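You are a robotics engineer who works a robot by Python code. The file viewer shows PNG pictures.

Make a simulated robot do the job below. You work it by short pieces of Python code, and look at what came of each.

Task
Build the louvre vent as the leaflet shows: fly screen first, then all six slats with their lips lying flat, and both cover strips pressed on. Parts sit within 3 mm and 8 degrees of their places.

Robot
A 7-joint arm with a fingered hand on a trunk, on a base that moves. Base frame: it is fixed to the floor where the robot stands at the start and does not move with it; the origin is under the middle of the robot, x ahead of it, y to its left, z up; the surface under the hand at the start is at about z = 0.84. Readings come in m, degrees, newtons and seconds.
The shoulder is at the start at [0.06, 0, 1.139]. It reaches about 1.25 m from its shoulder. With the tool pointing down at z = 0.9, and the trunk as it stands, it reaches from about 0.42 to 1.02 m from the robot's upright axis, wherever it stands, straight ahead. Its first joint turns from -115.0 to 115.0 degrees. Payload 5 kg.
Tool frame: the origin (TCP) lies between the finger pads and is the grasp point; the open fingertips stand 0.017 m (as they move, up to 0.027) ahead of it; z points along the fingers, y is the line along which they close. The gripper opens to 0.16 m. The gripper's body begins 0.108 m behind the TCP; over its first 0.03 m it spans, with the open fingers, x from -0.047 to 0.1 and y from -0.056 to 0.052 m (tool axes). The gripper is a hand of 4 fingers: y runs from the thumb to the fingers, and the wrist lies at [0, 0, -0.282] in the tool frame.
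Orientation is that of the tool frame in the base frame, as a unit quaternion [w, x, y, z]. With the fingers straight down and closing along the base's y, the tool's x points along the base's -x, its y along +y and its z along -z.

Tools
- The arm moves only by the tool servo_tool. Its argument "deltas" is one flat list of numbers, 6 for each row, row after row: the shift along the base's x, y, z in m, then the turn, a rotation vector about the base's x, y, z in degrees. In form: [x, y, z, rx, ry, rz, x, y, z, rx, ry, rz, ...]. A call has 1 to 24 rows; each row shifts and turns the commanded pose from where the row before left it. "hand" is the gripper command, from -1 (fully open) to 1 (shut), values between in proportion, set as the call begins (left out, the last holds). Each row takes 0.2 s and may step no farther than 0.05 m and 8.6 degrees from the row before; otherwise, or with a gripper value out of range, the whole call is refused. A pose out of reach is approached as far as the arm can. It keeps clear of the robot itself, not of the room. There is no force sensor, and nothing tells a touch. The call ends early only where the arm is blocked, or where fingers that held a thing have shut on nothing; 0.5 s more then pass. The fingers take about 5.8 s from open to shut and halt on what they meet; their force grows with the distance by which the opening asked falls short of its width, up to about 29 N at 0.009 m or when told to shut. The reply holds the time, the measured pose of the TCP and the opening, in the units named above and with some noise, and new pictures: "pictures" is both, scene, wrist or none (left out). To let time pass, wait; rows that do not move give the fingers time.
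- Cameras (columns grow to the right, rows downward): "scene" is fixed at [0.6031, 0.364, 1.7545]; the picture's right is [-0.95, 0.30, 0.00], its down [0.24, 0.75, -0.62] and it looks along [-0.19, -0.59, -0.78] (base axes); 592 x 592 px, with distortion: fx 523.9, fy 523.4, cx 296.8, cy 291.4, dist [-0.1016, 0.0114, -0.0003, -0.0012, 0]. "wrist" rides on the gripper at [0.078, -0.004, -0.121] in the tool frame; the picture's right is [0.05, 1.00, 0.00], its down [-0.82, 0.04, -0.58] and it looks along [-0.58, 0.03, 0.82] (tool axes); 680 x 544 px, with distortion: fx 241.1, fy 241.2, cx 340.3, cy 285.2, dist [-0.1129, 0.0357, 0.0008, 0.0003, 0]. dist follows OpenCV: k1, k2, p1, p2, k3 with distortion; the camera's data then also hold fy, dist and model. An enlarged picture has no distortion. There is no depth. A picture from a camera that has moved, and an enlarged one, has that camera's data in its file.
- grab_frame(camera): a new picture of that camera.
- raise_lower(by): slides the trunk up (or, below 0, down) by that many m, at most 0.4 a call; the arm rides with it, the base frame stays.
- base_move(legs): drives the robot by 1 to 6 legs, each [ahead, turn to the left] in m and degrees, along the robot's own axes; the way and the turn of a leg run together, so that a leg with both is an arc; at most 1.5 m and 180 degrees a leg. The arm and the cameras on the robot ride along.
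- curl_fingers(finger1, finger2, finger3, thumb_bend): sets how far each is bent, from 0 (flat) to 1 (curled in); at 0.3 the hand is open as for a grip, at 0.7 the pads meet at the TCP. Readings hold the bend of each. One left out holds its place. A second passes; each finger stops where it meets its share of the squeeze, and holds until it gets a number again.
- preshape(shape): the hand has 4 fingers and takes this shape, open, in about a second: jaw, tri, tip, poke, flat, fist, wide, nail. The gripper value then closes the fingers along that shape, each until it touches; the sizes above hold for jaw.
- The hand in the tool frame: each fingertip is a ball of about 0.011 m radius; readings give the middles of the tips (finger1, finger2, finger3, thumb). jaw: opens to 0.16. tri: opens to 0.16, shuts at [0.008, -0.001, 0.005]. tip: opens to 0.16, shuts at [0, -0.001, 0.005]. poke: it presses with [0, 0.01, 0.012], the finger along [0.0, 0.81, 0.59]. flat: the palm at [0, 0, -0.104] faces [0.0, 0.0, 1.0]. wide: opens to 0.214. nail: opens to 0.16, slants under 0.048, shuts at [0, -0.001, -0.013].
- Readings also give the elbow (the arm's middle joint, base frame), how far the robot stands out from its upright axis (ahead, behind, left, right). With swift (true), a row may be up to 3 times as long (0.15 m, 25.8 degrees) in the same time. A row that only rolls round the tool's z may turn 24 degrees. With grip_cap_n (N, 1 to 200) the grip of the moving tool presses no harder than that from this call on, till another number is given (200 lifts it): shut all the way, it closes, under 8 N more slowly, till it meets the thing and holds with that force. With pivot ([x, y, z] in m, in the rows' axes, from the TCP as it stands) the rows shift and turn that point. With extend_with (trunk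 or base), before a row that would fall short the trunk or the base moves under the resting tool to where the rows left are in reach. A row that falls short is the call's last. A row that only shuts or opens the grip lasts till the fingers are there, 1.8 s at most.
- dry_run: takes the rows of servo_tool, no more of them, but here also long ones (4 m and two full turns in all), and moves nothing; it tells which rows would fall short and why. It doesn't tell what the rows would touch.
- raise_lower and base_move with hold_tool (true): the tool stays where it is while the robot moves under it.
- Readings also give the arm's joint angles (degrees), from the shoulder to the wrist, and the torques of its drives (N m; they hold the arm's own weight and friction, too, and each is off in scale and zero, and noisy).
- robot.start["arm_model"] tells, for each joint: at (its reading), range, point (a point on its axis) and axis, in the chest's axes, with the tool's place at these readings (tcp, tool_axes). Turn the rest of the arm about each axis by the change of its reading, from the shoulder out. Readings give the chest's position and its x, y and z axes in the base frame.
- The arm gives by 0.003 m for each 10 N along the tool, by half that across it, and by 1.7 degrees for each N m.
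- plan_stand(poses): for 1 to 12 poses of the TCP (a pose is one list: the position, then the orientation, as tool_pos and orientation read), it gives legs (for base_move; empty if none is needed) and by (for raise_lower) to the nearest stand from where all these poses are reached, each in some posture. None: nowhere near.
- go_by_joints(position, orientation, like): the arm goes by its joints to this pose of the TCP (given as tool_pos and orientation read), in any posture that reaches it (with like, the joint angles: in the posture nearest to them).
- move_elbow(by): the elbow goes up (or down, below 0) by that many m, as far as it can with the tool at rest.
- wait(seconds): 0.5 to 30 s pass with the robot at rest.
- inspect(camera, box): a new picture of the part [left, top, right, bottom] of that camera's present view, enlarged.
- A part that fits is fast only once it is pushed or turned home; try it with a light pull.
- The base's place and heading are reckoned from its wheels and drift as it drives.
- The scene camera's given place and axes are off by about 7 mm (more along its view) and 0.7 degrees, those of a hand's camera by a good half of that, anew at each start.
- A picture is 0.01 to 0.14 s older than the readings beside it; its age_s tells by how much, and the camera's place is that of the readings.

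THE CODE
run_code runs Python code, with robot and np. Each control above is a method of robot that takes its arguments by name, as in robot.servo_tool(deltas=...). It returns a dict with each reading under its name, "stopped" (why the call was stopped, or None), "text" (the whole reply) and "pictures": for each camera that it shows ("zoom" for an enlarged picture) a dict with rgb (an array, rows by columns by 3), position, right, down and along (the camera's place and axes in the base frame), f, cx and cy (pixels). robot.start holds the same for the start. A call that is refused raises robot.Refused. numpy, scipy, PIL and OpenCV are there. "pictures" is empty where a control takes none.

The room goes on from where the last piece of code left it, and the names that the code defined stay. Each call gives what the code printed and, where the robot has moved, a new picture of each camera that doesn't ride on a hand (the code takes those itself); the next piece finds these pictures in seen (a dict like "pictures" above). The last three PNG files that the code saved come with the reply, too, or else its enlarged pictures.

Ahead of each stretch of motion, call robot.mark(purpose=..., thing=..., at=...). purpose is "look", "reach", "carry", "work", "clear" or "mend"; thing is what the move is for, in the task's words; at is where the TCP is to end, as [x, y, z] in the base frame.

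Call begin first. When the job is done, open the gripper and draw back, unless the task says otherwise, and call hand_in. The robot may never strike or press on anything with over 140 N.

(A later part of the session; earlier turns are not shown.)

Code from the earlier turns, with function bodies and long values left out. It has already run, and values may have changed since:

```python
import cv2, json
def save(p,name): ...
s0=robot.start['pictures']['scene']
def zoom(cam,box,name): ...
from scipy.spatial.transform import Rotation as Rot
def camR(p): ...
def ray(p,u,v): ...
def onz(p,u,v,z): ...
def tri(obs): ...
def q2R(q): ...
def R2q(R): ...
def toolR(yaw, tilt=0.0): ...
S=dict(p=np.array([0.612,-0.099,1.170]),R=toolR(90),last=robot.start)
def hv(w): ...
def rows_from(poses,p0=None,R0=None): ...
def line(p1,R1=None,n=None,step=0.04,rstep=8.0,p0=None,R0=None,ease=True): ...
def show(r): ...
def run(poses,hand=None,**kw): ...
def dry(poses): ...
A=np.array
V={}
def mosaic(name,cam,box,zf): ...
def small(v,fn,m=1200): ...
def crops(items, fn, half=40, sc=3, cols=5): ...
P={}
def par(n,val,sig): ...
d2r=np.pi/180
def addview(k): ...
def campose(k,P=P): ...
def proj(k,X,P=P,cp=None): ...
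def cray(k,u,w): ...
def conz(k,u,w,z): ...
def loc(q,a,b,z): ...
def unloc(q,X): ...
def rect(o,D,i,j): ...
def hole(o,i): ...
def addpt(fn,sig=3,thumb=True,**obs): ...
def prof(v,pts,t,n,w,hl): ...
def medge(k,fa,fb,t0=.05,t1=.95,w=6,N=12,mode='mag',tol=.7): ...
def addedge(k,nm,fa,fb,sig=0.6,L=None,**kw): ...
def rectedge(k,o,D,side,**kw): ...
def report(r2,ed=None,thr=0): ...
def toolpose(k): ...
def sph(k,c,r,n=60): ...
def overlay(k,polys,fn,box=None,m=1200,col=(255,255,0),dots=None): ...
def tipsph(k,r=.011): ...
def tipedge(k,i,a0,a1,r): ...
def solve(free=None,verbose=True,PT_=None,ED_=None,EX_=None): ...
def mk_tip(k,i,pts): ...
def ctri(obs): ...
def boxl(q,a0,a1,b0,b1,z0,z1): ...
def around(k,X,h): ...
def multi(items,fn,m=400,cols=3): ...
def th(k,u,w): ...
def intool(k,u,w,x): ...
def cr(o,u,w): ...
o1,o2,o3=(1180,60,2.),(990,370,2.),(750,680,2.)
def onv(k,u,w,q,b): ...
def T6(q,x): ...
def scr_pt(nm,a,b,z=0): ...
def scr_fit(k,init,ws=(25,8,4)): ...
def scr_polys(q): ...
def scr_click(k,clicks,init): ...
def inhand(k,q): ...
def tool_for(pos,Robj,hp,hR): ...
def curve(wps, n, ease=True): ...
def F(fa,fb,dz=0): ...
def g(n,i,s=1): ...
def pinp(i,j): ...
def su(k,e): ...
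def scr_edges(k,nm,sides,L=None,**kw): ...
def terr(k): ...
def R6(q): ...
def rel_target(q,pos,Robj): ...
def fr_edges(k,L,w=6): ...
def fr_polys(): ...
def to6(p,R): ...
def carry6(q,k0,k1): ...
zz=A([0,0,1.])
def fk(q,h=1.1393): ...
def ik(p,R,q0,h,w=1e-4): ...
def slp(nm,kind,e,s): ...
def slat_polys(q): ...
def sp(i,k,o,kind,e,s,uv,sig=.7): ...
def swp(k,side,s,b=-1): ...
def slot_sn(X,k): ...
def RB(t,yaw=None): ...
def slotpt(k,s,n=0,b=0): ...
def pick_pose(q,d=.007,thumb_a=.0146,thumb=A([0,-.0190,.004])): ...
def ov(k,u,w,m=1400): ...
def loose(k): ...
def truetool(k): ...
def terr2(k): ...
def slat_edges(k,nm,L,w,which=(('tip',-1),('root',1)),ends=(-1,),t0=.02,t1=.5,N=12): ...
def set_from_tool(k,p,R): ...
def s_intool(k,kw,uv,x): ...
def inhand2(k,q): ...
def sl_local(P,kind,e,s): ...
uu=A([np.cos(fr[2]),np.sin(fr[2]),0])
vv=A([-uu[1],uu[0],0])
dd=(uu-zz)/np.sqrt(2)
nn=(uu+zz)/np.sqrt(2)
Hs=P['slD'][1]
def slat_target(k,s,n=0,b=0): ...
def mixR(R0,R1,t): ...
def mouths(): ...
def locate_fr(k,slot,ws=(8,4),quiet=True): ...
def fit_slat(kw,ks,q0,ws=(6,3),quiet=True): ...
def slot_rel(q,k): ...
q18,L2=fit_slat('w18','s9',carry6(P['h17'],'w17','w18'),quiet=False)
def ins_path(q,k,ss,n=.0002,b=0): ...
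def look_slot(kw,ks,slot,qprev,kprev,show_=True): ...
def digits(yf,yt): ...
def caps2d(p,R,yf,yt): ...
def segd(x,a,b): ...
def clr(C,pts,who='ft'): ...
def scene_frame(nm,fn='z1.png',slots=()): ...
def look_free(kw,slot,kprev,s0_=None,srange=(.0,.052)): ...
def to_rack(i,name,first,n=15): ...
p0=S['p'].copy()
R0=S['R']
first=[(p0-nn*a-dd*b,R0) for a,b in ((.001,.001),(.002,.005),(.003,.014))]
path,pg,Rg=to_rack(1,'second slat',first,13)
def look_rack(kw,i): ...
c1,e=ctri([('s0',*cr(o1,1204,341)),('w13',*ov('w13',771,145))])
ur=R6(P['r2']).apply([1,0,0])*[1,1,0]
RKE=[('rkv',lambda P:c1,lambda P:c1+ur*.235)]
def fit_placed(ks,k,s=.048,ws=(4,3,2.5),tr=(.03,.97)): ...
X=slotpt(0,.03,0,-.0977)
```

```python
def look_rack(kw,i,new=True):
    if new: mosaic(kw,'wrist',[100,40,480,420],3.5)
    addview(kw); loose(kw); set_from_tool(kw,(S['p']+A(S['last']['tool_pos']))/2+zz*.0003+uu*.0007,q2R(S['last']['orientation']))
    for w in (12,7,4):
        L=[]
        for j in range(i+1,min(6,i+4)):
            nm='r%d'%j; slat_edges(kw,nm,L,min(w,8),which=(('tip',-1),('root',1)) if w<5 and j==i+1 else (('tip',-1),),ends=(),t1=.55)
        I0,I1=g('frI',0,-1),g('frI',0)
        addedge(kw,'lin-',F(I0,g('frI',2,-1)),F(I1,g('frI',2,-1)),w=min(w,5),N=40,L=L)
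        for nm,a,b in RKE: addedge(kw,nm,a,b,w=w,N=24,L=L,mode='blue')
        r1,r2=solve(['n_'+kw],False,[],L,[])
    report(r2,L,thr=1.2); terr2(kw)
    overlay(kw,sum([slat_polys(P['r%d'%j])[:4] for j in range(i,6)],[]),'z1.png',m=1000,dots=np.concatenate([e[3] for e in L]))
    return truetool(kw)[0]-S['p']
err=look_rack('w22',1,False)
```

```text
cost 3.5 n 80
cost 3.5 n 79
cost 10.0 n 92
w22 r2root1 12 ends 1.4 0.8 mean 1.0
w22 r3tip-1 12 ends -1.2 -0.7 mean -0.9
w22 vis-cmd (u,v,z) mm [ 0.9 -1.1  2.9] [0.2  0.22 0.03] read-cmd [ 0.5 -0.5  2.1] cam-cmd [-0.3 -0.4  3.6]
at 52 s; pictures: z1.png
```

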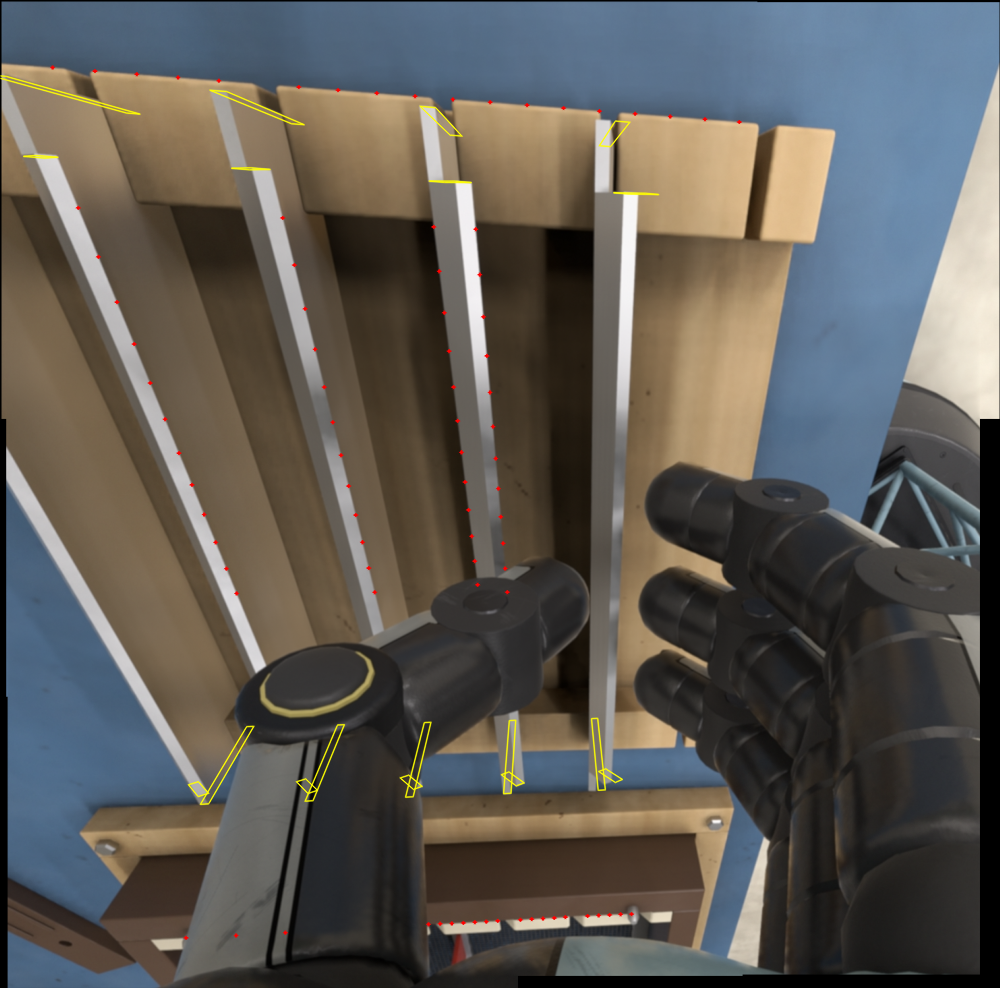

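```python
def pick(pg,Rg,err,name,slot,kw,shift=.0045):
    p1=pg-uu*(err@uu)*.7-vv*(err@vv)*.5
    r=run([(p1+zz*h+uu*a,Rg) for h,a in ((.017,.005),(.010,.0035),(.004,.0013),(0,0))])
    if r['stopped'] or r['tool_pos'][2]>pg[2]+.0035: print('too high'); return None
    r=run([(p1+uu*a-zz*h,Rg) for a,h in ((shift/2,.001),(shift,.0012),(shift,.0012))],hand=1)
    robot.mark(purpose='carry',thing=name,at=slotpt(slot,-.005).tolist())
    p0=S['p'].copy()
    r=run([(p0-uu*a+zz*h,Rg) for a,h in ((.0005,.006),(.001,.015),(.0015,.028),(.002,.045),(.002,.060))])
    mosaic(kw,'wrist',[245,40,435,400],3.5); addview(kw); loose(kw)
    q,L=fit_slat(kw,None,carry6(q18,'w18',kw),ws=(11,6,3)); inhand2(kw,q)
    overlay(kw,slat_polys(q)[:4],'z1.png',m=1100,dots=np.concatenate([e[3] for e in L])); return q
q23=pick(pg,Rg,err,'second slat',1,'w23')
```

```text
t 53.5 stop None pos [0.0626, -0.5568, 0.8901] err mm [-0.7 -0.3  1.3] rot [ 0.03 -0.11  0.05] w 0.0142
   q [84.8, 76.2, -3.9, 99.8, 6.6, 7.3, 128.9] tq [0.37, -42.95, -1.49, -3.88, -0.04, -0.16, 0.02]
   tips [[0.0298, 0.0172, 0.0057], [-0.0002, 0.0169, 0.0053], [-0.0307, 0.0181, 0.0068], [0.0008, -0.0191, 0.0038]] bend [0.67, 0.67, 0.67, 0.66]
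t 54.7 stop None pos [0.0651, -0.5598, 0.8895] err mm [-1.6 -0.3  1.9] rot [-0.09 -0.42 -0.  ] w 0.004
   q [84.7, 76.3, -3.7, 99.5, 6.7, 7.3, 128.9] tq [-0.12, -43.26, -1.18, -5.38, 0.13, -0.34, 0.05]
   tips [[0.0301, 0.0082, 0.0064], [0.0002, 0.0088, 0.0058], [-0.0301, 0.0091, 0.005], [0.0004, -0.014, 0.003]] bend [0.71, 0.71, 0.71, 0.68]
t 56.1 stop None pos [0.0634, -0.5575, 0.9497] err mm [-1.8  0.7  2.1] rot [0.08 0.04 0.05] w 0.0031
   q [83.9, 69.6, -4.6, 104.6, 7.8, 9.2, 127.9] tq [0.65, -43.72, -2.63, -4.53, 0.04, 0.17, 0.06]
   tips [[0.0307, 0.0072, 0.0054], [0.0003, 0.0077, 0.005], [-0.0301, 0.008, 0.0047], [0.0004, -0.014, 0.003]] bend [0.71, 0.71, 0.71, 0.68]
w23 (1362, 776, 3) 3
no edge w23 tend-1
cost 308.9 n 91
no edge w23 tend-1
cost 3.1 n 84
cost 2.4 n 123
in hand mm [-0.6 -1.3 -1.5] g 6.8 long axis dev deg [0.46 0.92]
  tips in slat frame [[-9.6, -31.1, -6.3], [-9.7, -0.7, -5.4], [-9.7, 29.7, -4.6], [12.0, -1.0, -6.0]]
at 56 s; pictures: scene, z1.png
```

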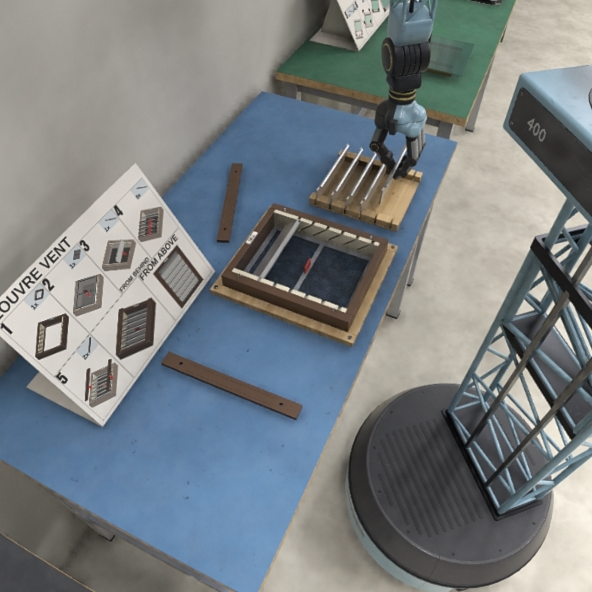

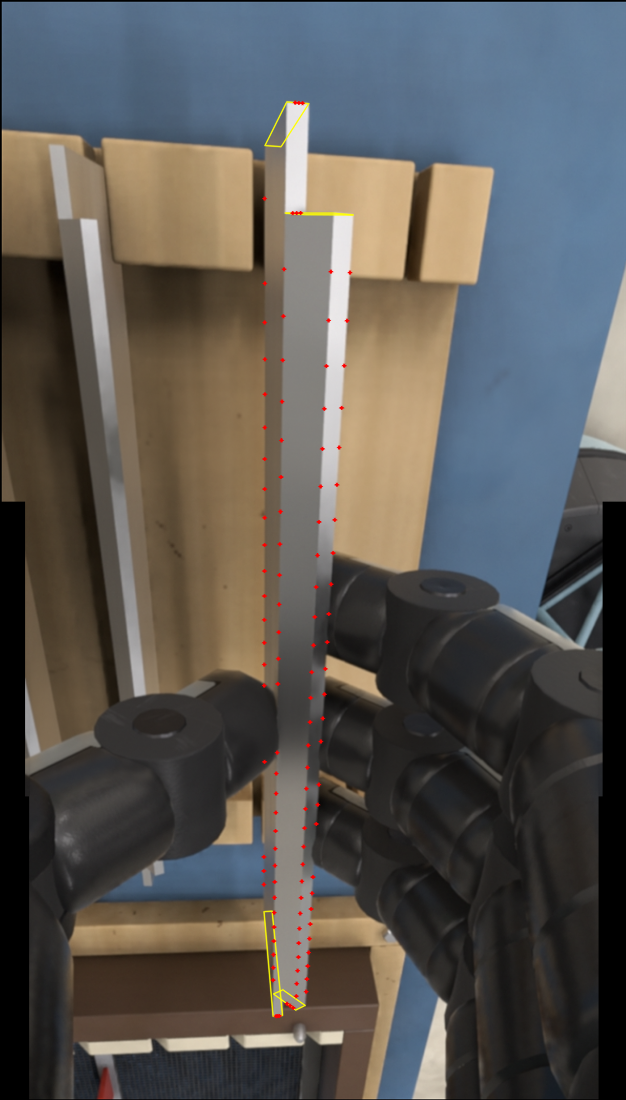

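```python
def carry(q,kw,slot,name,s_end,n=14,s_h=-.008):
    hp,hR=inhand2(kw,q); b=hR.apply([0,1,0])
    hR=Rot.from_rotvec([0,-b[2]*.6,0])*hR; print('dev',np.degrees(hR.apply([0,1,0])[1:]))
    ph,Rh=tool_for(*slat_target(slot,s_h),hp,hR); p0=S['p'].copy(); R0=S['R']; pa=ph-dd*.02
    path=curve([(np.r_[(p0*.75+pa*.25)[:2],.963],mixR(R0,Rh,.27)),(np.r_[(p0*.25+pa*.75)[:2],.957],mixR(R0,Rh,.8)),(pa,Rh),(ph,Rh)],n)
    pe=ph+dd*(s_end-s_h); d=dry(path+[(pe,Rh)]); assert 'every row' in d['text']
    robot.mark(purpose='carry',thing=name,at=pe.tolist()); return run(path)
r=carry(q23,'w23',1,'second slat',.035)
def look_slot(kw,ks,slot,qprev,kprev,fresh=False):
    mosaic(kw,'wrist',[150,40,530,420],3.5); addview(kw); loose(kw)
    if fresh: set_from_tool(kw,(S['p']+A(S['last']['tool_pos'])+toolpose(kw)[0])/3-uu*.0003,mixR(S['R'],toolpose(kw)[1],.5))
    else:
        pp,Rp=truetool(kprev); vp=V[kprev]; set_from_tool(kw,S['p']+(pp-vp['cp']),Rp*vp['cR'].inv()*S['R'])
    L1=locate_fr(kw,slot,ws=(10,6,4)); q=carry6(qprev,kprev,kw)
    if ks:
        c=cv2.projectPoints(((slotpt(slot,-.01,0,.05)-s0['position'])@camR(s0))[None],np.zeros(3),np.zeros(3),A([[s0['f'],0,s0['cx']],[0,s0['fy'],s0['cy']],[0,0,1]]),s0['dist'])[0].ravel()
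        mosaic(ks,'scene',[c[0]-49,c[1]-55,c[0]+49,c[1]+43],6)
    q,L2=fit_slat(kw,ks,q,ws=(7,4,3)); slot_rel(q,slot); h=inhand2(kw,q)
    overlay(kw,slat_polys(q)[:4]+mouths(),'z1.png',m=1000,dots=np.concatenate([e[3] for e in L1+L2 if e[0]==kw]))
    if ks: overlay(ks,slat_polys(q)[:4],'z2.png',m=900,dots=np.concatenate([e[3] for e in L2 if e[0]==ks]))
    return q
q24=look_slot('w24','s15',1,q23,'w23',True)
```

```text
in hand mm [-0.6 -1.3 -1.5] g 6.8 long axis dev deg [0.46 0.92]
  tips in slat frame [[-9.6, -31.1, -6.3], [-9.7, -0.7, -5.4], [-9.7, 29.7, -4.6], [12.0, -1.0, -6.0]]
dev [0.4586 0.3662]
max row 0.0333 4.05
every row is in reach
fingertips at the last pose, as now bent (base frame): [[0.344, -0.418, 0.884], [0.363, -0.395, 0.884], [0.383, -0.372, 0.885], [0.375, -0.406, 0.9]]
t 59.4 stop None pos [0.342, -0.3771, 0.9239] err mm [-0.8  0.2  0.3] rot [-0.02  0.05  0.26] w 0.0029
   q [94.7, 90.4, 23.2, 127.4, -10.0, -59.7, 128.9] tq [1.21, -35.31, 7.31, 6.47, -0.97, -0.87, 0.01]
   tips [[0.0302, 0.0079, 0.0063], [0.0003, 0.0077, 0.005], [-0.0301, 0.008, 0.0047], [0.0004, -0.014, 0.003]] bend [0.71, 0.71, 0.71, 0.68]
w24 (1456, 1488, 3) 9
cost 12.8 n 159
cost 12.1 n 158
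cost 10.3 n 162
w24 lini- 35 ends 2.2 0.2 mean 1.5
w24 lin+ 29 ends -1.2 -1.0 mean -0.8
w24 frfrD+u 16 ends -1.7 -1.9 mean -1.5
w24 vis-cmd (u,v,z) mm [-0.9 -0.2 -0.2] [0.11 0.14 0.17] read-cmd [-0.7 -0.4  0.3] cam-cmd [-1.1  0.4  0.2]
s15 (595, 595, 3) 1
cost 16.2 n 166
cost 19.6 n 172
cost 19.8 n 176
w24 _htip-1 28 ends 0.3 -1.0 mean -0.6
w24 _htip1 30 ends 0.4 -1.3 mean -0.7
bot s,n,v mm  -v end [-7.6 -2.1 -0.2]  +v end [-8.6 -0.1 -0.2]
top s,n,v mm  -v end [-51.9  -1.6  -0.4]  +v end [-52.9   0.4  -0.4]
slope 45.6
in hand mm [-0.4 -1.5 -1.1] g 6.29 long axis dev deg [-0.08  0.22]
  tips in slat frame [[-10.1, -30.6, -6.5], [-9.8, -0.7, -5.1], [-10.1, 29.7, -4.7], [12.0, -0.8, -5.5]]
at 59 s; pictures: scene, z1.png, z2.png
```

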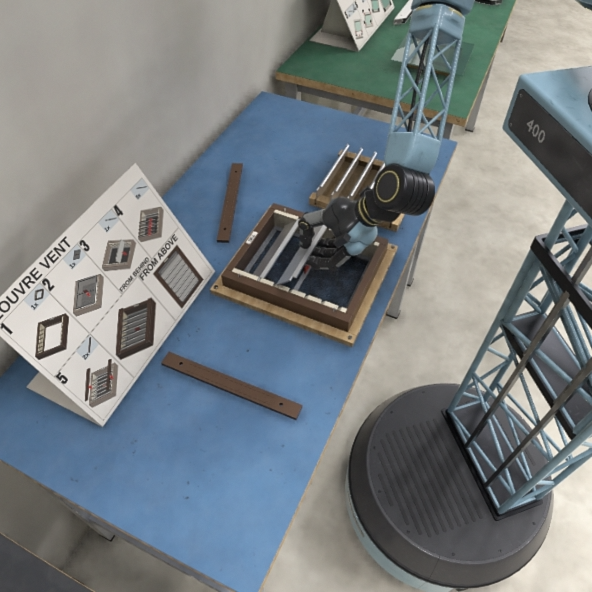

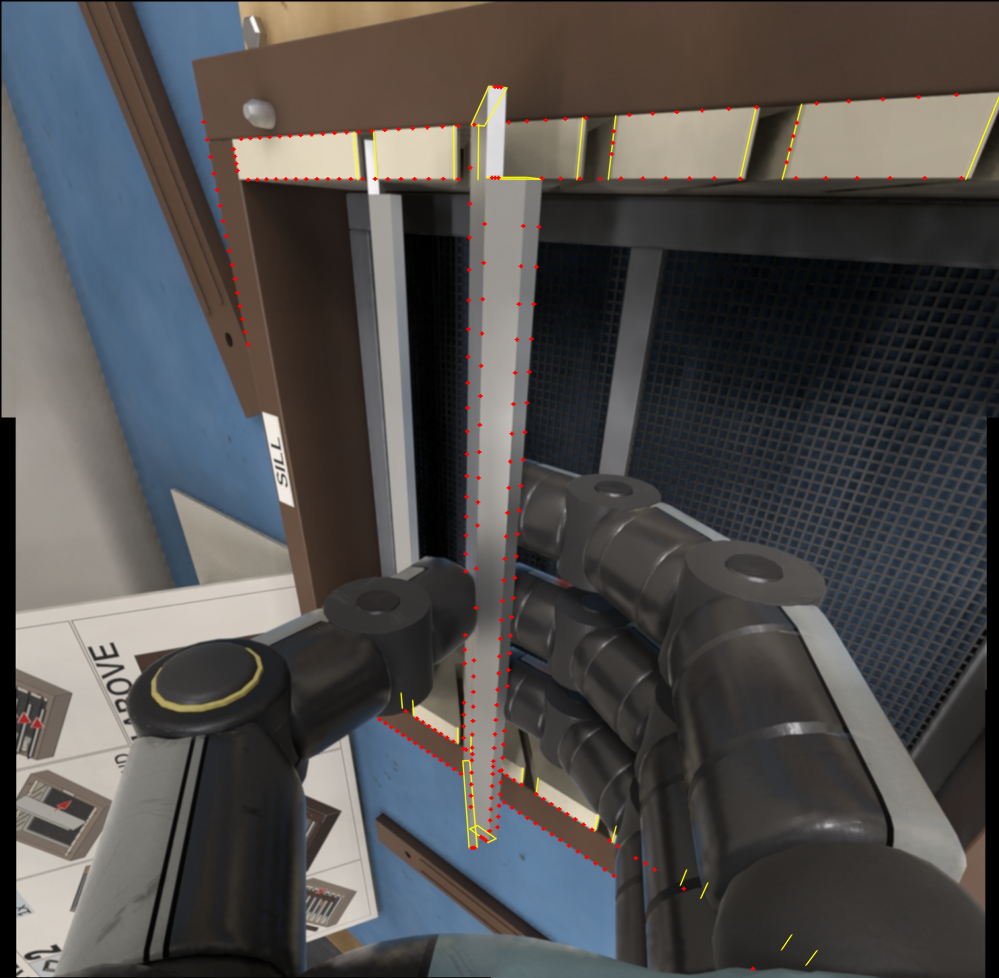

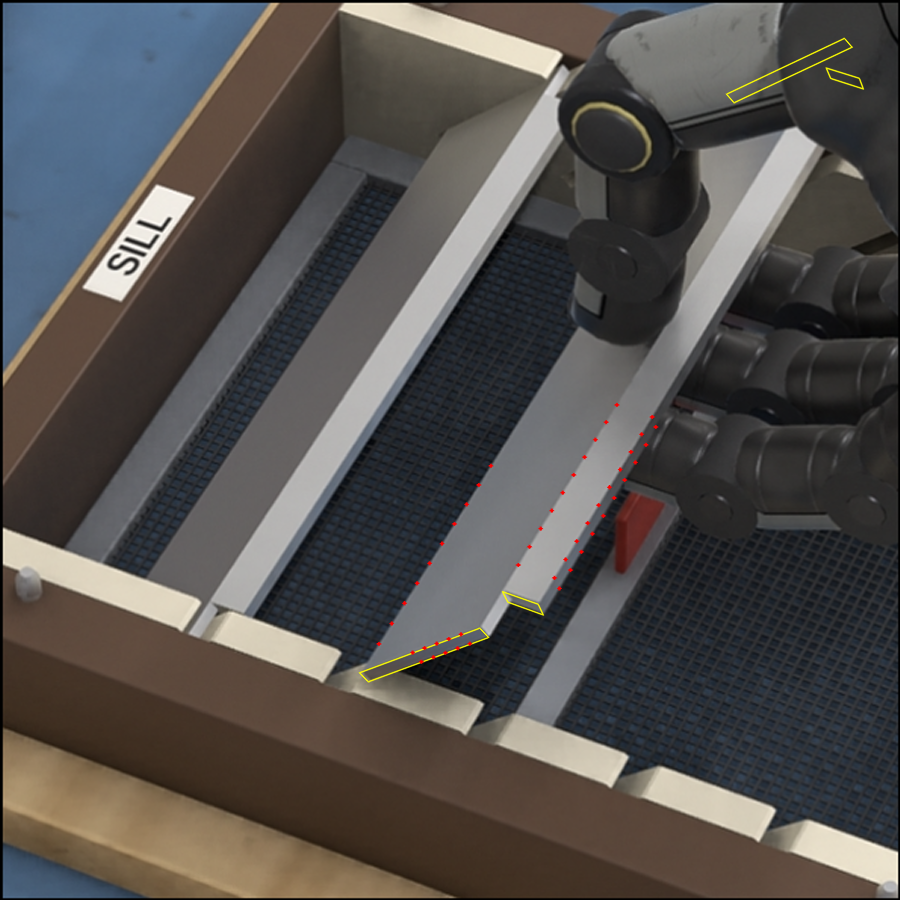

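```python
r=run(ins_path(q24,1,[-.007,-.003,.002,.007,.011],n=.0001))
q25=look_slot('w25','s16',1,q24,'w24')
```

```text
t 60.7 stop None pos [0.354, -0.3862, 0.9106] err mm [0.4 0.  0. ] rot [ 0.41 -0.06 -0.02] w 0.0029
   q [93.9, 91.7, 23.7, 124.8, -9.9, -59.0, 128.8] tq [0.66, -36.02, 8.18, 6.06, -0.93, -1.08, 0.01]
   tips [[0.0302, 0.0079, 0.0063], [0.0003, 0.0077, 0.005], [-0.0301, 0.008, 0.0047], [0.0004, -0.014, 0.003]] bend [0.71, 0.71, 0.71, 0.68]
w25 (1456, 1488, 3) 9
cost 10.1 n 155
cost 11.9 n 159
cost 11.7 n 160
w25 lini- 33 ends 2.7 0.5 mean 1.7
w25 lin+ 29 ends -0.6 -1.3 mean -0.8
w25 frfrD+v 32 ends 0.8 0.3 mean 0.8
w25 frfrD+u 14 ends -1.8 -1.7 mean -1.6
w25 vis-cmd (u,v,z) mm [-0.4 -0.1  0. ] [0.39 0.22 0.01] read-cmd [0.3 0.3 0. ] cam-cmd [-1.3 -0.4  1.1]
s16 (595, 595, 3) 1
cost 18.2 n 170
cost 15.9 n 177
cost 14.9 n 177
bot s,n,v mm  -v end [11.  -0.1  0.1]  +v end [11.   0.3  0.1]
top s,n,v mm  -v end [-33.3   0.4   0.1]  +v end [-33.4   0.8   0.1]
slope 45.7
in hand mm [-0.5 -1.5 -1.3] g 5.66 long axis dev deg [0.11 0.31]
  tips in slat frame [[-10.2, -30.6, -6.8], [-9.8, -0.7, -5.4], [-10.0, 29.7, -4.9], [12.0, -0.9, -5.5]]
at 61 s; pictures: scene, z1.png, z2.png
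```

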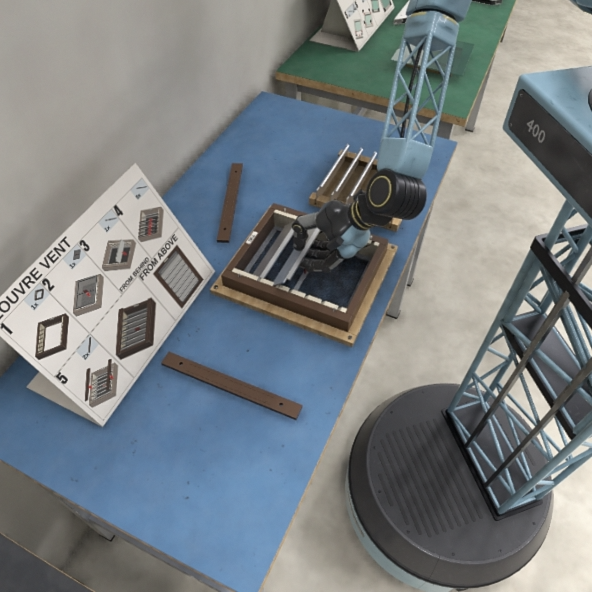

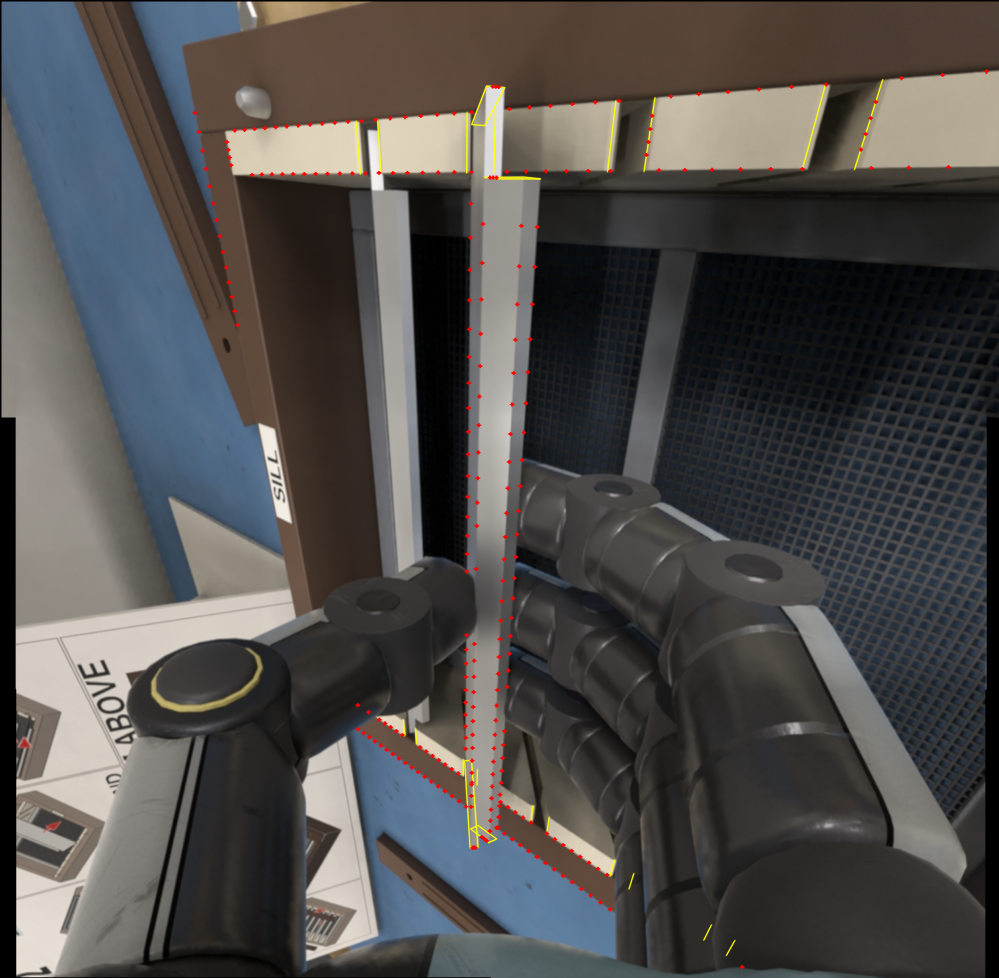

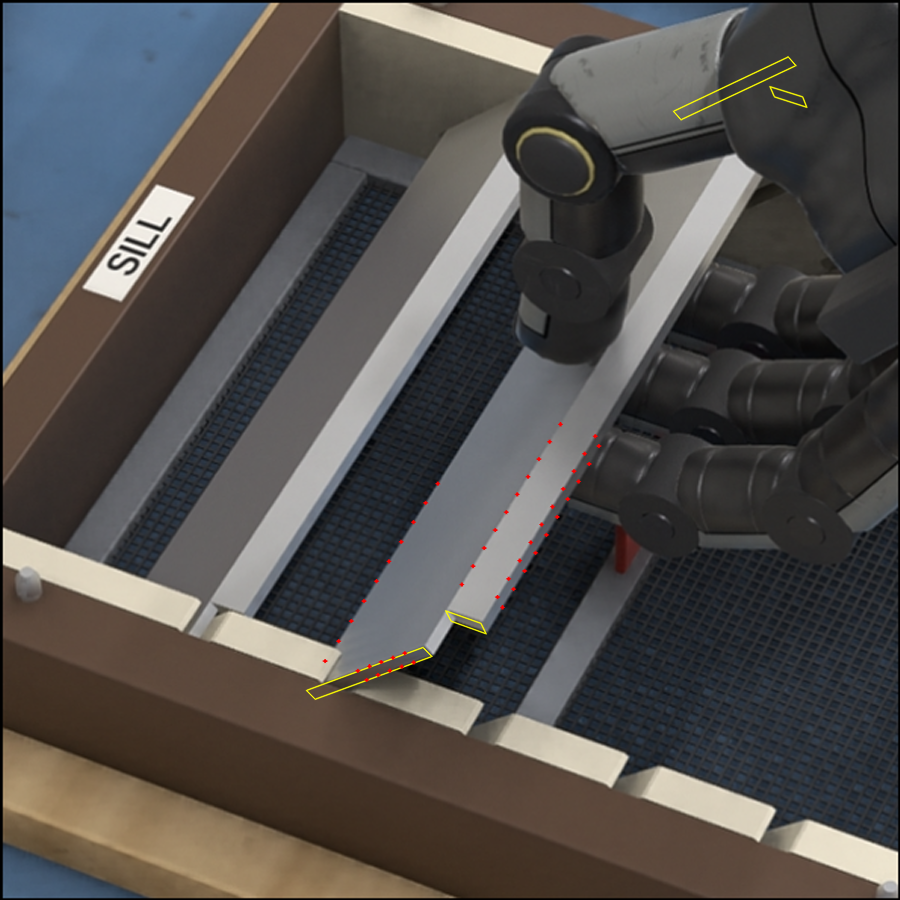

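```python
def finish_ins(q,k,ss,name):
    r=run(ins_path(q,k,ss,n=-.0002))
    p0=S['p'].copy(); R0=S['R']
    robot.mark(purpose='clear',thing=name,at=(p0-dd*.03).tolist())
    r=run([(p0-nn*a,R0) for a in (.0003,.001,.002,.003)],hand=hv(.017))
finish_ins(q25,1,[.016,.023,.028,.030],'second slat')
scene_frame('s17','z1.png'); fit_placed('s17',1,tr=(.55,.95))
```

```text
t 61.7 stop None pos [0.3625, -0.3942, 0.8972] err mm [-0.7  0.6  0.6] rot [ 0.38  0.27 -0.16] w 0.0029
   q [93.4, 93.2, 23.9, 122.2, -10.3, -58.5, 128.9] tq [0.65, -35.33, 7.99, 5.43, -0.92, -1.09, 0.04]
   tips [[0.0302, 0.0079, 0.0063], [0.0003, 0.0077, 0.005], [-0.0301, 0.008, 0.0047], [0.0004, -0.014, 0.003]] bend [0.71, 0.71, 0.71, 0.68]
t 63.5 stop None pos [0.3609, -0.393, 0.8948] err mm [-0.7  0.4  0.4] rot [ 0.25  0.21 -0.13] w 0.0168
   q [93.4, 93.5, 23.8, 122.1, -10.5, -58.6, 128.8] tq [0.04, -34.62, 8.1, 5.41, -0.87, -0.94, -0.05]
   tips [[0.0298, 0.0173, 0.0071], [0.0006, 0.0191, 0.0059], [-0.0308, 0.0199, 0.0068], [0.0001, -0.0221, 0.0034]] bend [0.66, 0.66, 0.66, 0.66]
s17 (758, 1089, 3) 4
cost 1.0 n 64
cost 1.1 n 64
cost 1.1 n 64
slat 1 s ends [47.3 47.7] n -0.5 res [0.1, 0.2, 0.3]
at 64 s; pictures: scene, z1.png
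```

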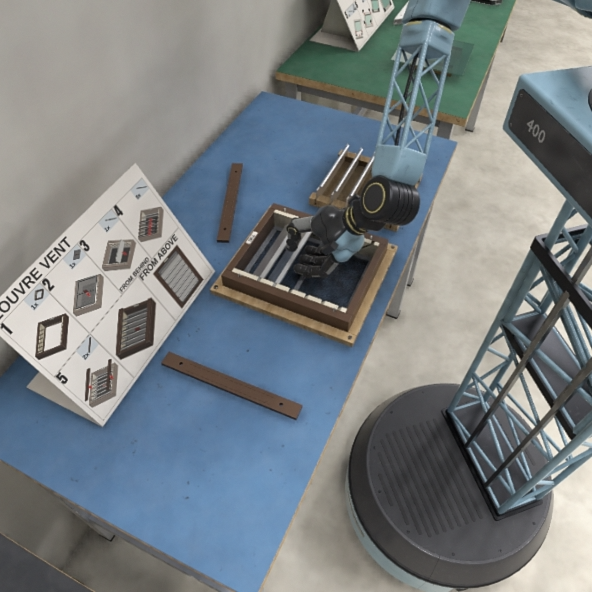

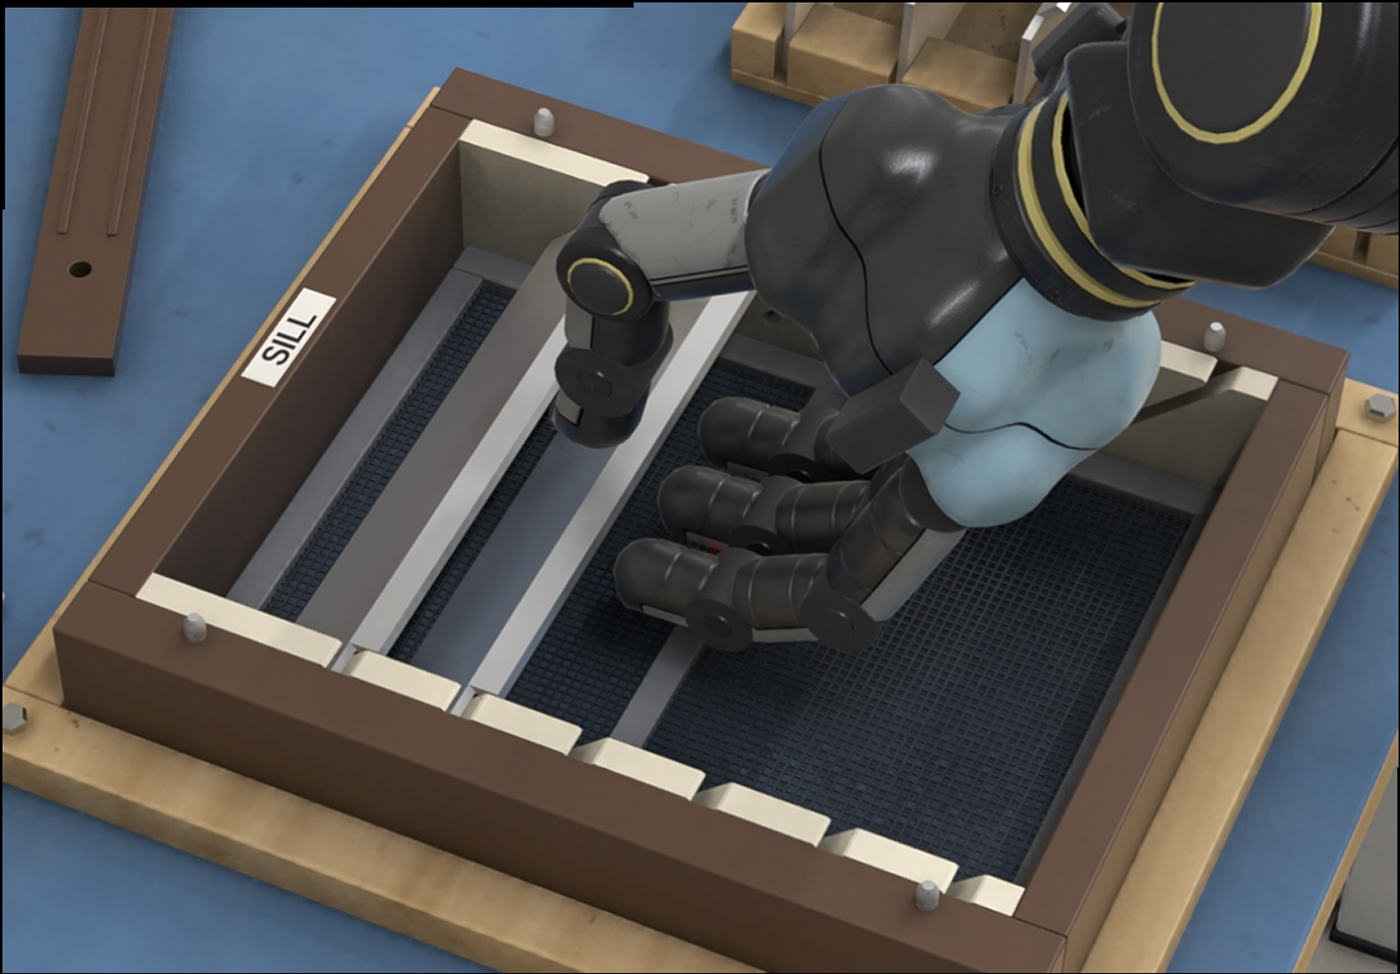

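```python
p0=S['p'].copy(); R0=S['R']
path,pg,Rg=to_rack(2,'third slat',[(p0+zz*.006,R0)],13)
robot.mark(purpose='reach',thing='third slat',at=pg.tolist())
r=run(path,hand=hv(.0138))
err=look_rack('w26',2)
```

```text
max row 0.0339 4.45
t 66.8 stop None pos [0.0966, -0.587, 0.9168] err mm [-0.6 -0.   0. ] rot [-0.05 -0.34 -0.13] w 0.0149
   q [79.8, 74.0, -6.2, 97.4, 14.9, 12.5, 125.1] tq [0.73, -46.15, -3.47, -4.95, 0.06, 0.06, 0.11]
   tips [[0.0301, 0.0181, 0.006], [0.0003, 0.0183, 0.006], [-0.0299, 0.0166, 0.0058], [-0.0002, -0.0199, 0.0042]] bend [0.66, 0.66, 0.67, 0.66]
w26 (1466, 1483, 3) 9
no edge w26 rkv
cost 0.7 n 65
cost 1.2 n 89
cost 5.7 n 99
w26 r3tip-1 11 ends -1.2 0.3 mean -0.6
w26 vis-cmd (u,v,z) mm [ 1.2 -2.2  0.4] [ 0.17 -0.11 -0.02] read-cmd [-0.4 -0.5  0. ] cam-cmd [-0.5 -2.   0.2]
at 67 s; pictures: scene, z1.png
```

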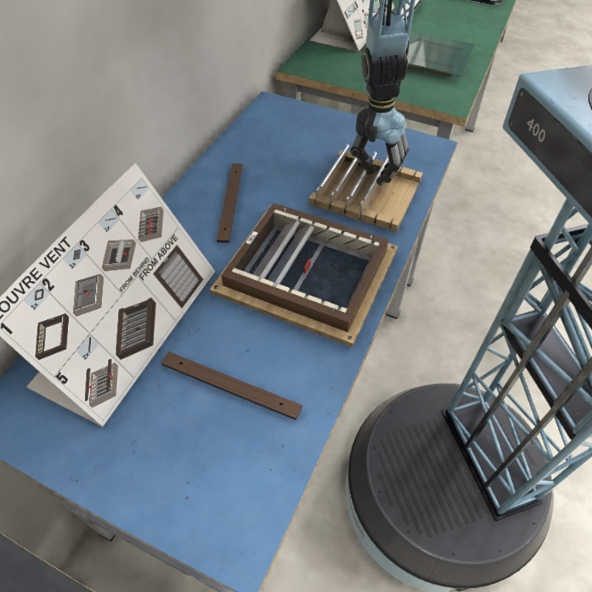

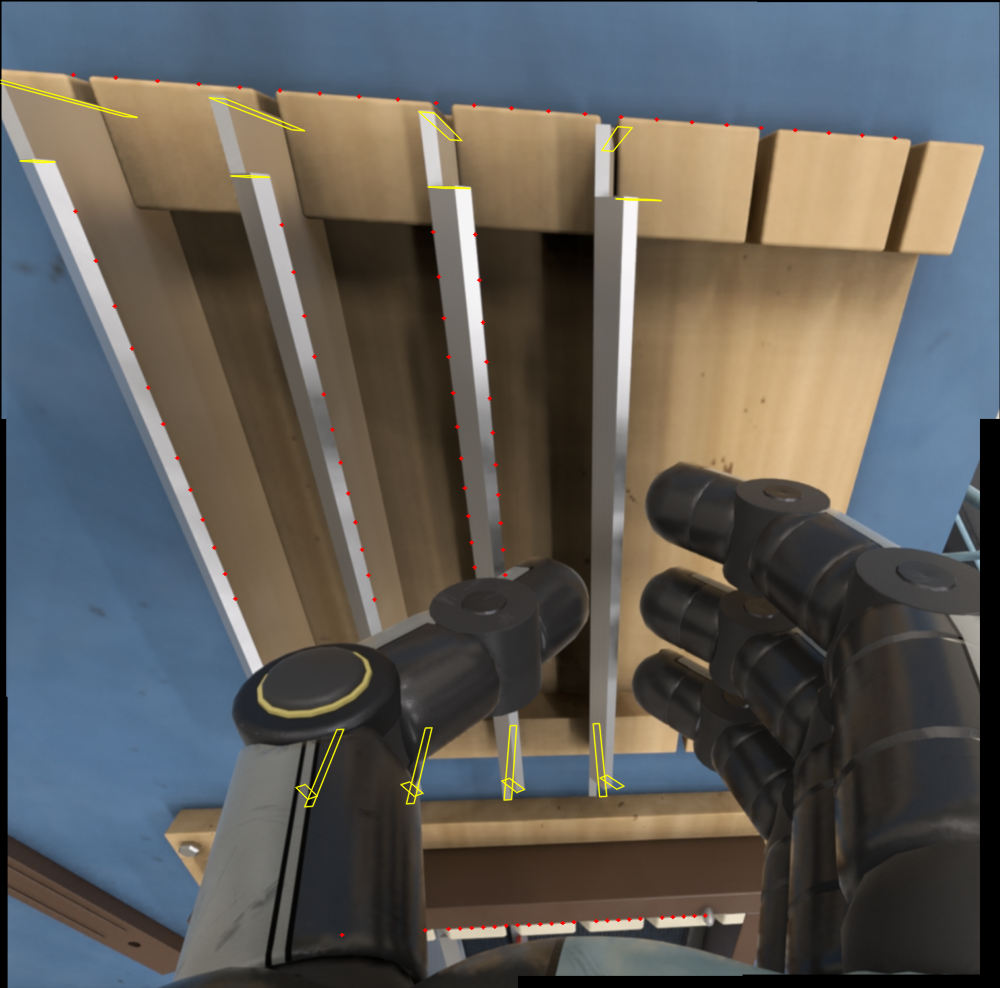

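```python
def pick(pg,Rg,err,name,slot,kw,shift=.004):
    p1=pg-uu*(err@uu)*.7-vv*(err@vv)*.5
    r=run([(p1+zz*h+uu*a,Rg) for h,a in ((.017,.005),(.010,.0035),(.004,.0013),(0,0))])
    if r['stopped'] or r['tool_pos'][2]>pg[2]+.0035: print('too high'); return None
    r=run([(p1+uu*a-zz*h,Rg) for a,h in ((shift/2,.001),(shift,.0012),(shift,.0012))],hand=1)
    robot.mark(purpose='carry',thing=name,at=slotpt(slot,-.01).tolist())
    p0=S['p'].copy()
    r=run([(p0-uu*a+zz*h,Rg) for a,h in ((.0005,.006),(.001,.015),(.0015,.028),(.002,.045),(.002,.060))])
    mosaic(kw,'wrist',[245,40,435,400],3.5); addview(kw); loose(kw)
    q,L=fit_slat(kw,None,(carry6(q24,'w24',kw)*.7+.3*carry6(q18,'w18',kw)),ws=(11,8,5,3)); inhand2(kw,q)
    overlay(kw,slat_polys(q)[:4],'z1.png',m=900,dots=np.concatenate([e[3] for e in L])); return q
q27=pick(pg,Rg,err,'third slat',2,'w27')
```

```text
t 68.0 stop None pos [0.0936, -0.583, 0.8902] err mm [ 0.  -0.8  1.4] rot [-0.41 -0.38 -0.12] w 0.0142
   q [80.5, 76.8, -5.7, 96.0, 15.3, 10.7, 124.3] tq [0.12, -43.45, -1.41, -4.37, 0.04, 0.08, 0.0]
   tips [[0.0301, 0.0181, 0.006], [0.0003, 0.0183, 0.006], [-0.0299, 0.0166, 0.0058], [0.0005, -0.0178, 0.0035]] bend [0.66, 0.66, 0.67, 0.66]
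t 69.2 stop None pos [0.0949, -0.5856, 0.8891] err mm [-1.7 -0.7  1.5] rot [-0.2  -0.29  0.03] w 0.0032
   q [80.1, 77.0, -5.9, 95.4, 15.5, 11.2, 124.5] tq [-0.51, -42.58, -1.37, -5.26, 0.17, -0.15, 0.11]
   tips [[0.0298, 0.0098, 0.0058], [0.0003, 0.0094, 0.0059], [-0.0305, 0.0078, 0.0056], [-0.0001, -0.0128, 0.0022]] bend [0.71, 0.71, 0.71, 0.68]
t 70.8 stop None pos [0.0935, -0.5847, 0.9476] err mm [-1.6 -1.1  0. ] rot [0.18 0.26 0.03] w 0.0027
   q [79.7, 70.7, -6.4, 100.3, 12.7, 13.1, 126.8] tq [0.57, -45.37, -3.11, -5.29, 0.08, 0.19, 0.06]
   tips [[0.0302, 0.0079, 0.0059], [-0.0009, 0.0085, 0.0052], [-0.0298, 0.0081, 0.0059], [-0.0003, -0.0133, 0.0031]] bend [0.71, 0.71, 0.71, 0.68]
w27 (1362, 776, 3) 3
cost 1.8 n 113
cost 1.7 n 121
cost 1.7 n 121
cost 1.7 n 123
in hand mm [-0.2 -1.2 -1.6] g 7.28 long axis dev deg [-0.32  0.33]
  tips in slat frame [[-9.8, -30.4, -6.5], [-10.5, 0.7, -5.5], [-10.3, 29.6, -6.1], [11.4, 0.2, -6.2]]
at 71 s; pictures: scene, z1.png
```

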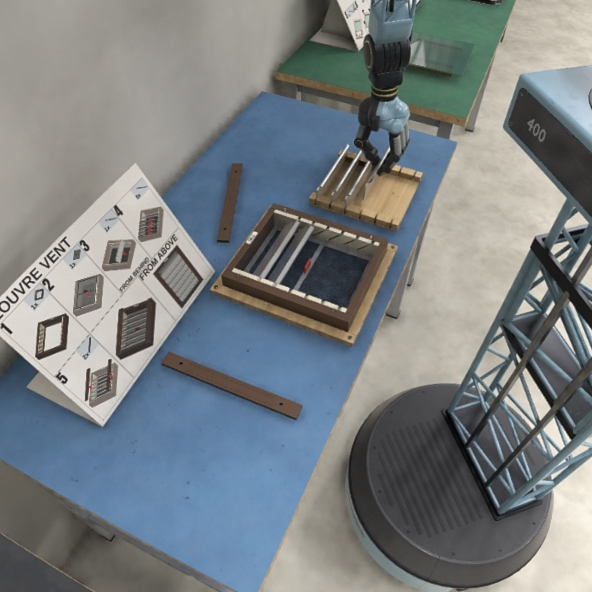

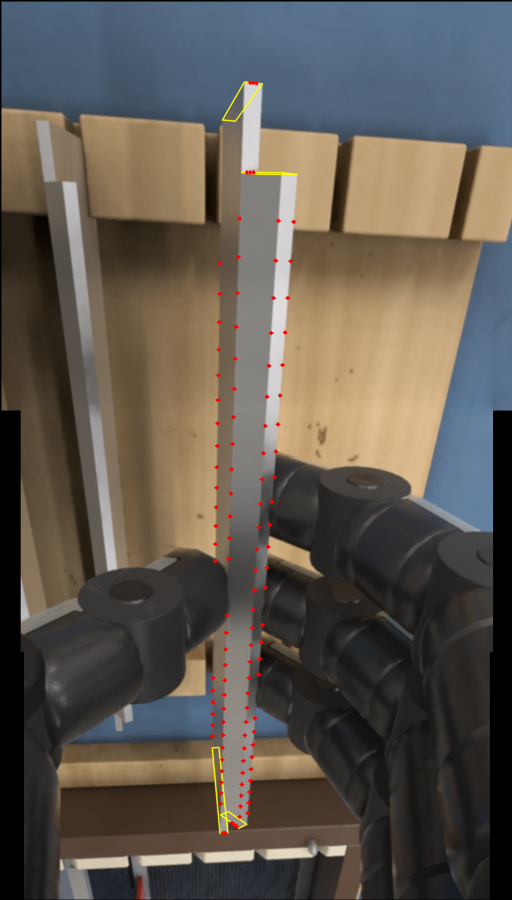

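```python
def carry(q,kw,slot,name,s_end,n=14,s_h=-.008,go=True):
    hp,hR=inhand2(kw,q); b=hR.apply([0,1,0])
    hR=Rot.from_rotvec([0,-b[2]*.7,b[1]*.4])*hR*Rot.from_rotvec([0,.5*d2r,0]); print('dev',np.degrees(hR.apply([0,1,0])[1:]))
    ph,Rh=tool_for(*slat_target(slot,s_h,.0004),hp,hR); p0=S['p'].copy(); R0=S['R']; pa=ph-dd*.012+zz*.004
    path=curve([(np.r_[(p0*.75+pa*.25)[:2],.963],mixR(R0,Rh,.27)),(np.r_[(p0*.25+pa*.75)[:2],.957],mixR(R0,Rh,.8)),(pa,Rh),(ph,Rh)],n)
    pe=ph+dd*(s_end-s_h); d=dry(path+[(pe,Rh)]); assert 'every row' in d['text']
    if go: robot.mark(purpose='carry',thing=name,at=pe.tolist()); return run(path)
r=carry(q27,'w27',2,'third slat',.034)
q28=look_slot('w28','s18',2,q27,'w27',True)
```

```text
in hand mm [-0.2 -1.2 -1.6] g 7.28 long axis dev deg [-0.32  0.33]
  tips in slat frame [[-9.8, -30.4, -6.5], [-10.5, 0.7, -5.5], [-10.3, 29.6, -6.1], [11.4, 0.2, -6.2]]
dev [-0.1944  0.099 ]
max row 0.0333 4.01
every row is in reach
fingertips at the last pose, as now bent (base frame): [[0.316, -0.393, 0.885], [0.335, -0.37, 0.886], [0.356, -0.349, 0.886], [0.347, -0.38, 0.901]]
t 73.9 stop None pos [0.3161, -0.354, 0.9243] err mm [ 0.4 -1.   0.4] rot [ 0.29  0.27 -0.05] w 0.0027
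   q [94.5, 91.0, 19.9, 130.0, -12.6, -63.5, 130.4] tq [0.89, -34.5, 6.64, 6.94, -1.03, -0.92, 0.0]
   tips [[0.0302, 0.0079, 0.0059], [-0.0009, 0.0085, 0.0052], [-0.0298, 0.0081, 0.0059], [-0.0003, -0.0133, 0.0031]] bend [0.71, 0.71, 0.71, 0.68]
w28 (1456, 1488, 3) 9
no edge w28 m3
cost 9.5 n 161
no edge w28 m3
cost 9.8 n 161
cost 9.4 n 167
w28 lini- 40 ends 2.4 0.1 mean 1.3
w28 frfrD+u 12 ends -1.5 -1.9 mean -1.5
w28 vis-cmd (u,v,z) mm [ 0.2 -0.5 -0.3] [ 0.2   0.33 -0.1 ] read-cmd [ 1.  -0.5  0.4] cam-cmd [-0.2 -1.3  0.9]
s18 (595, 595, 3) 1
cost 28.8 n 167
cost 27.0 n 171
cost 23.1 n 174
w28 _hbot1 26 ends 0.3 -1.1 mean -0.3
bot s,n,v mm  -v end [-7.5 -0.8 -0.6]  +v end [-7.3  1.1 -0.6]
top s,n,v mm  -v end [-51.8  -0.6  -0.6]  +v end [-51.7   1.3  -0.6]
slope 45.2
in hand mm [-0.1 -1.3 -1.4] g 6.87 long axis dev deg [-0.5   0.18]
  tips in slat frame [[-9.7, -30.4, -6.3], [-10.5, 0.7, -5.4], [-10.4, 29.6, -6.0], [11.4, 0.3, -5.9]]
at 74 s; pictures: scene, z1.png, z2.png
```

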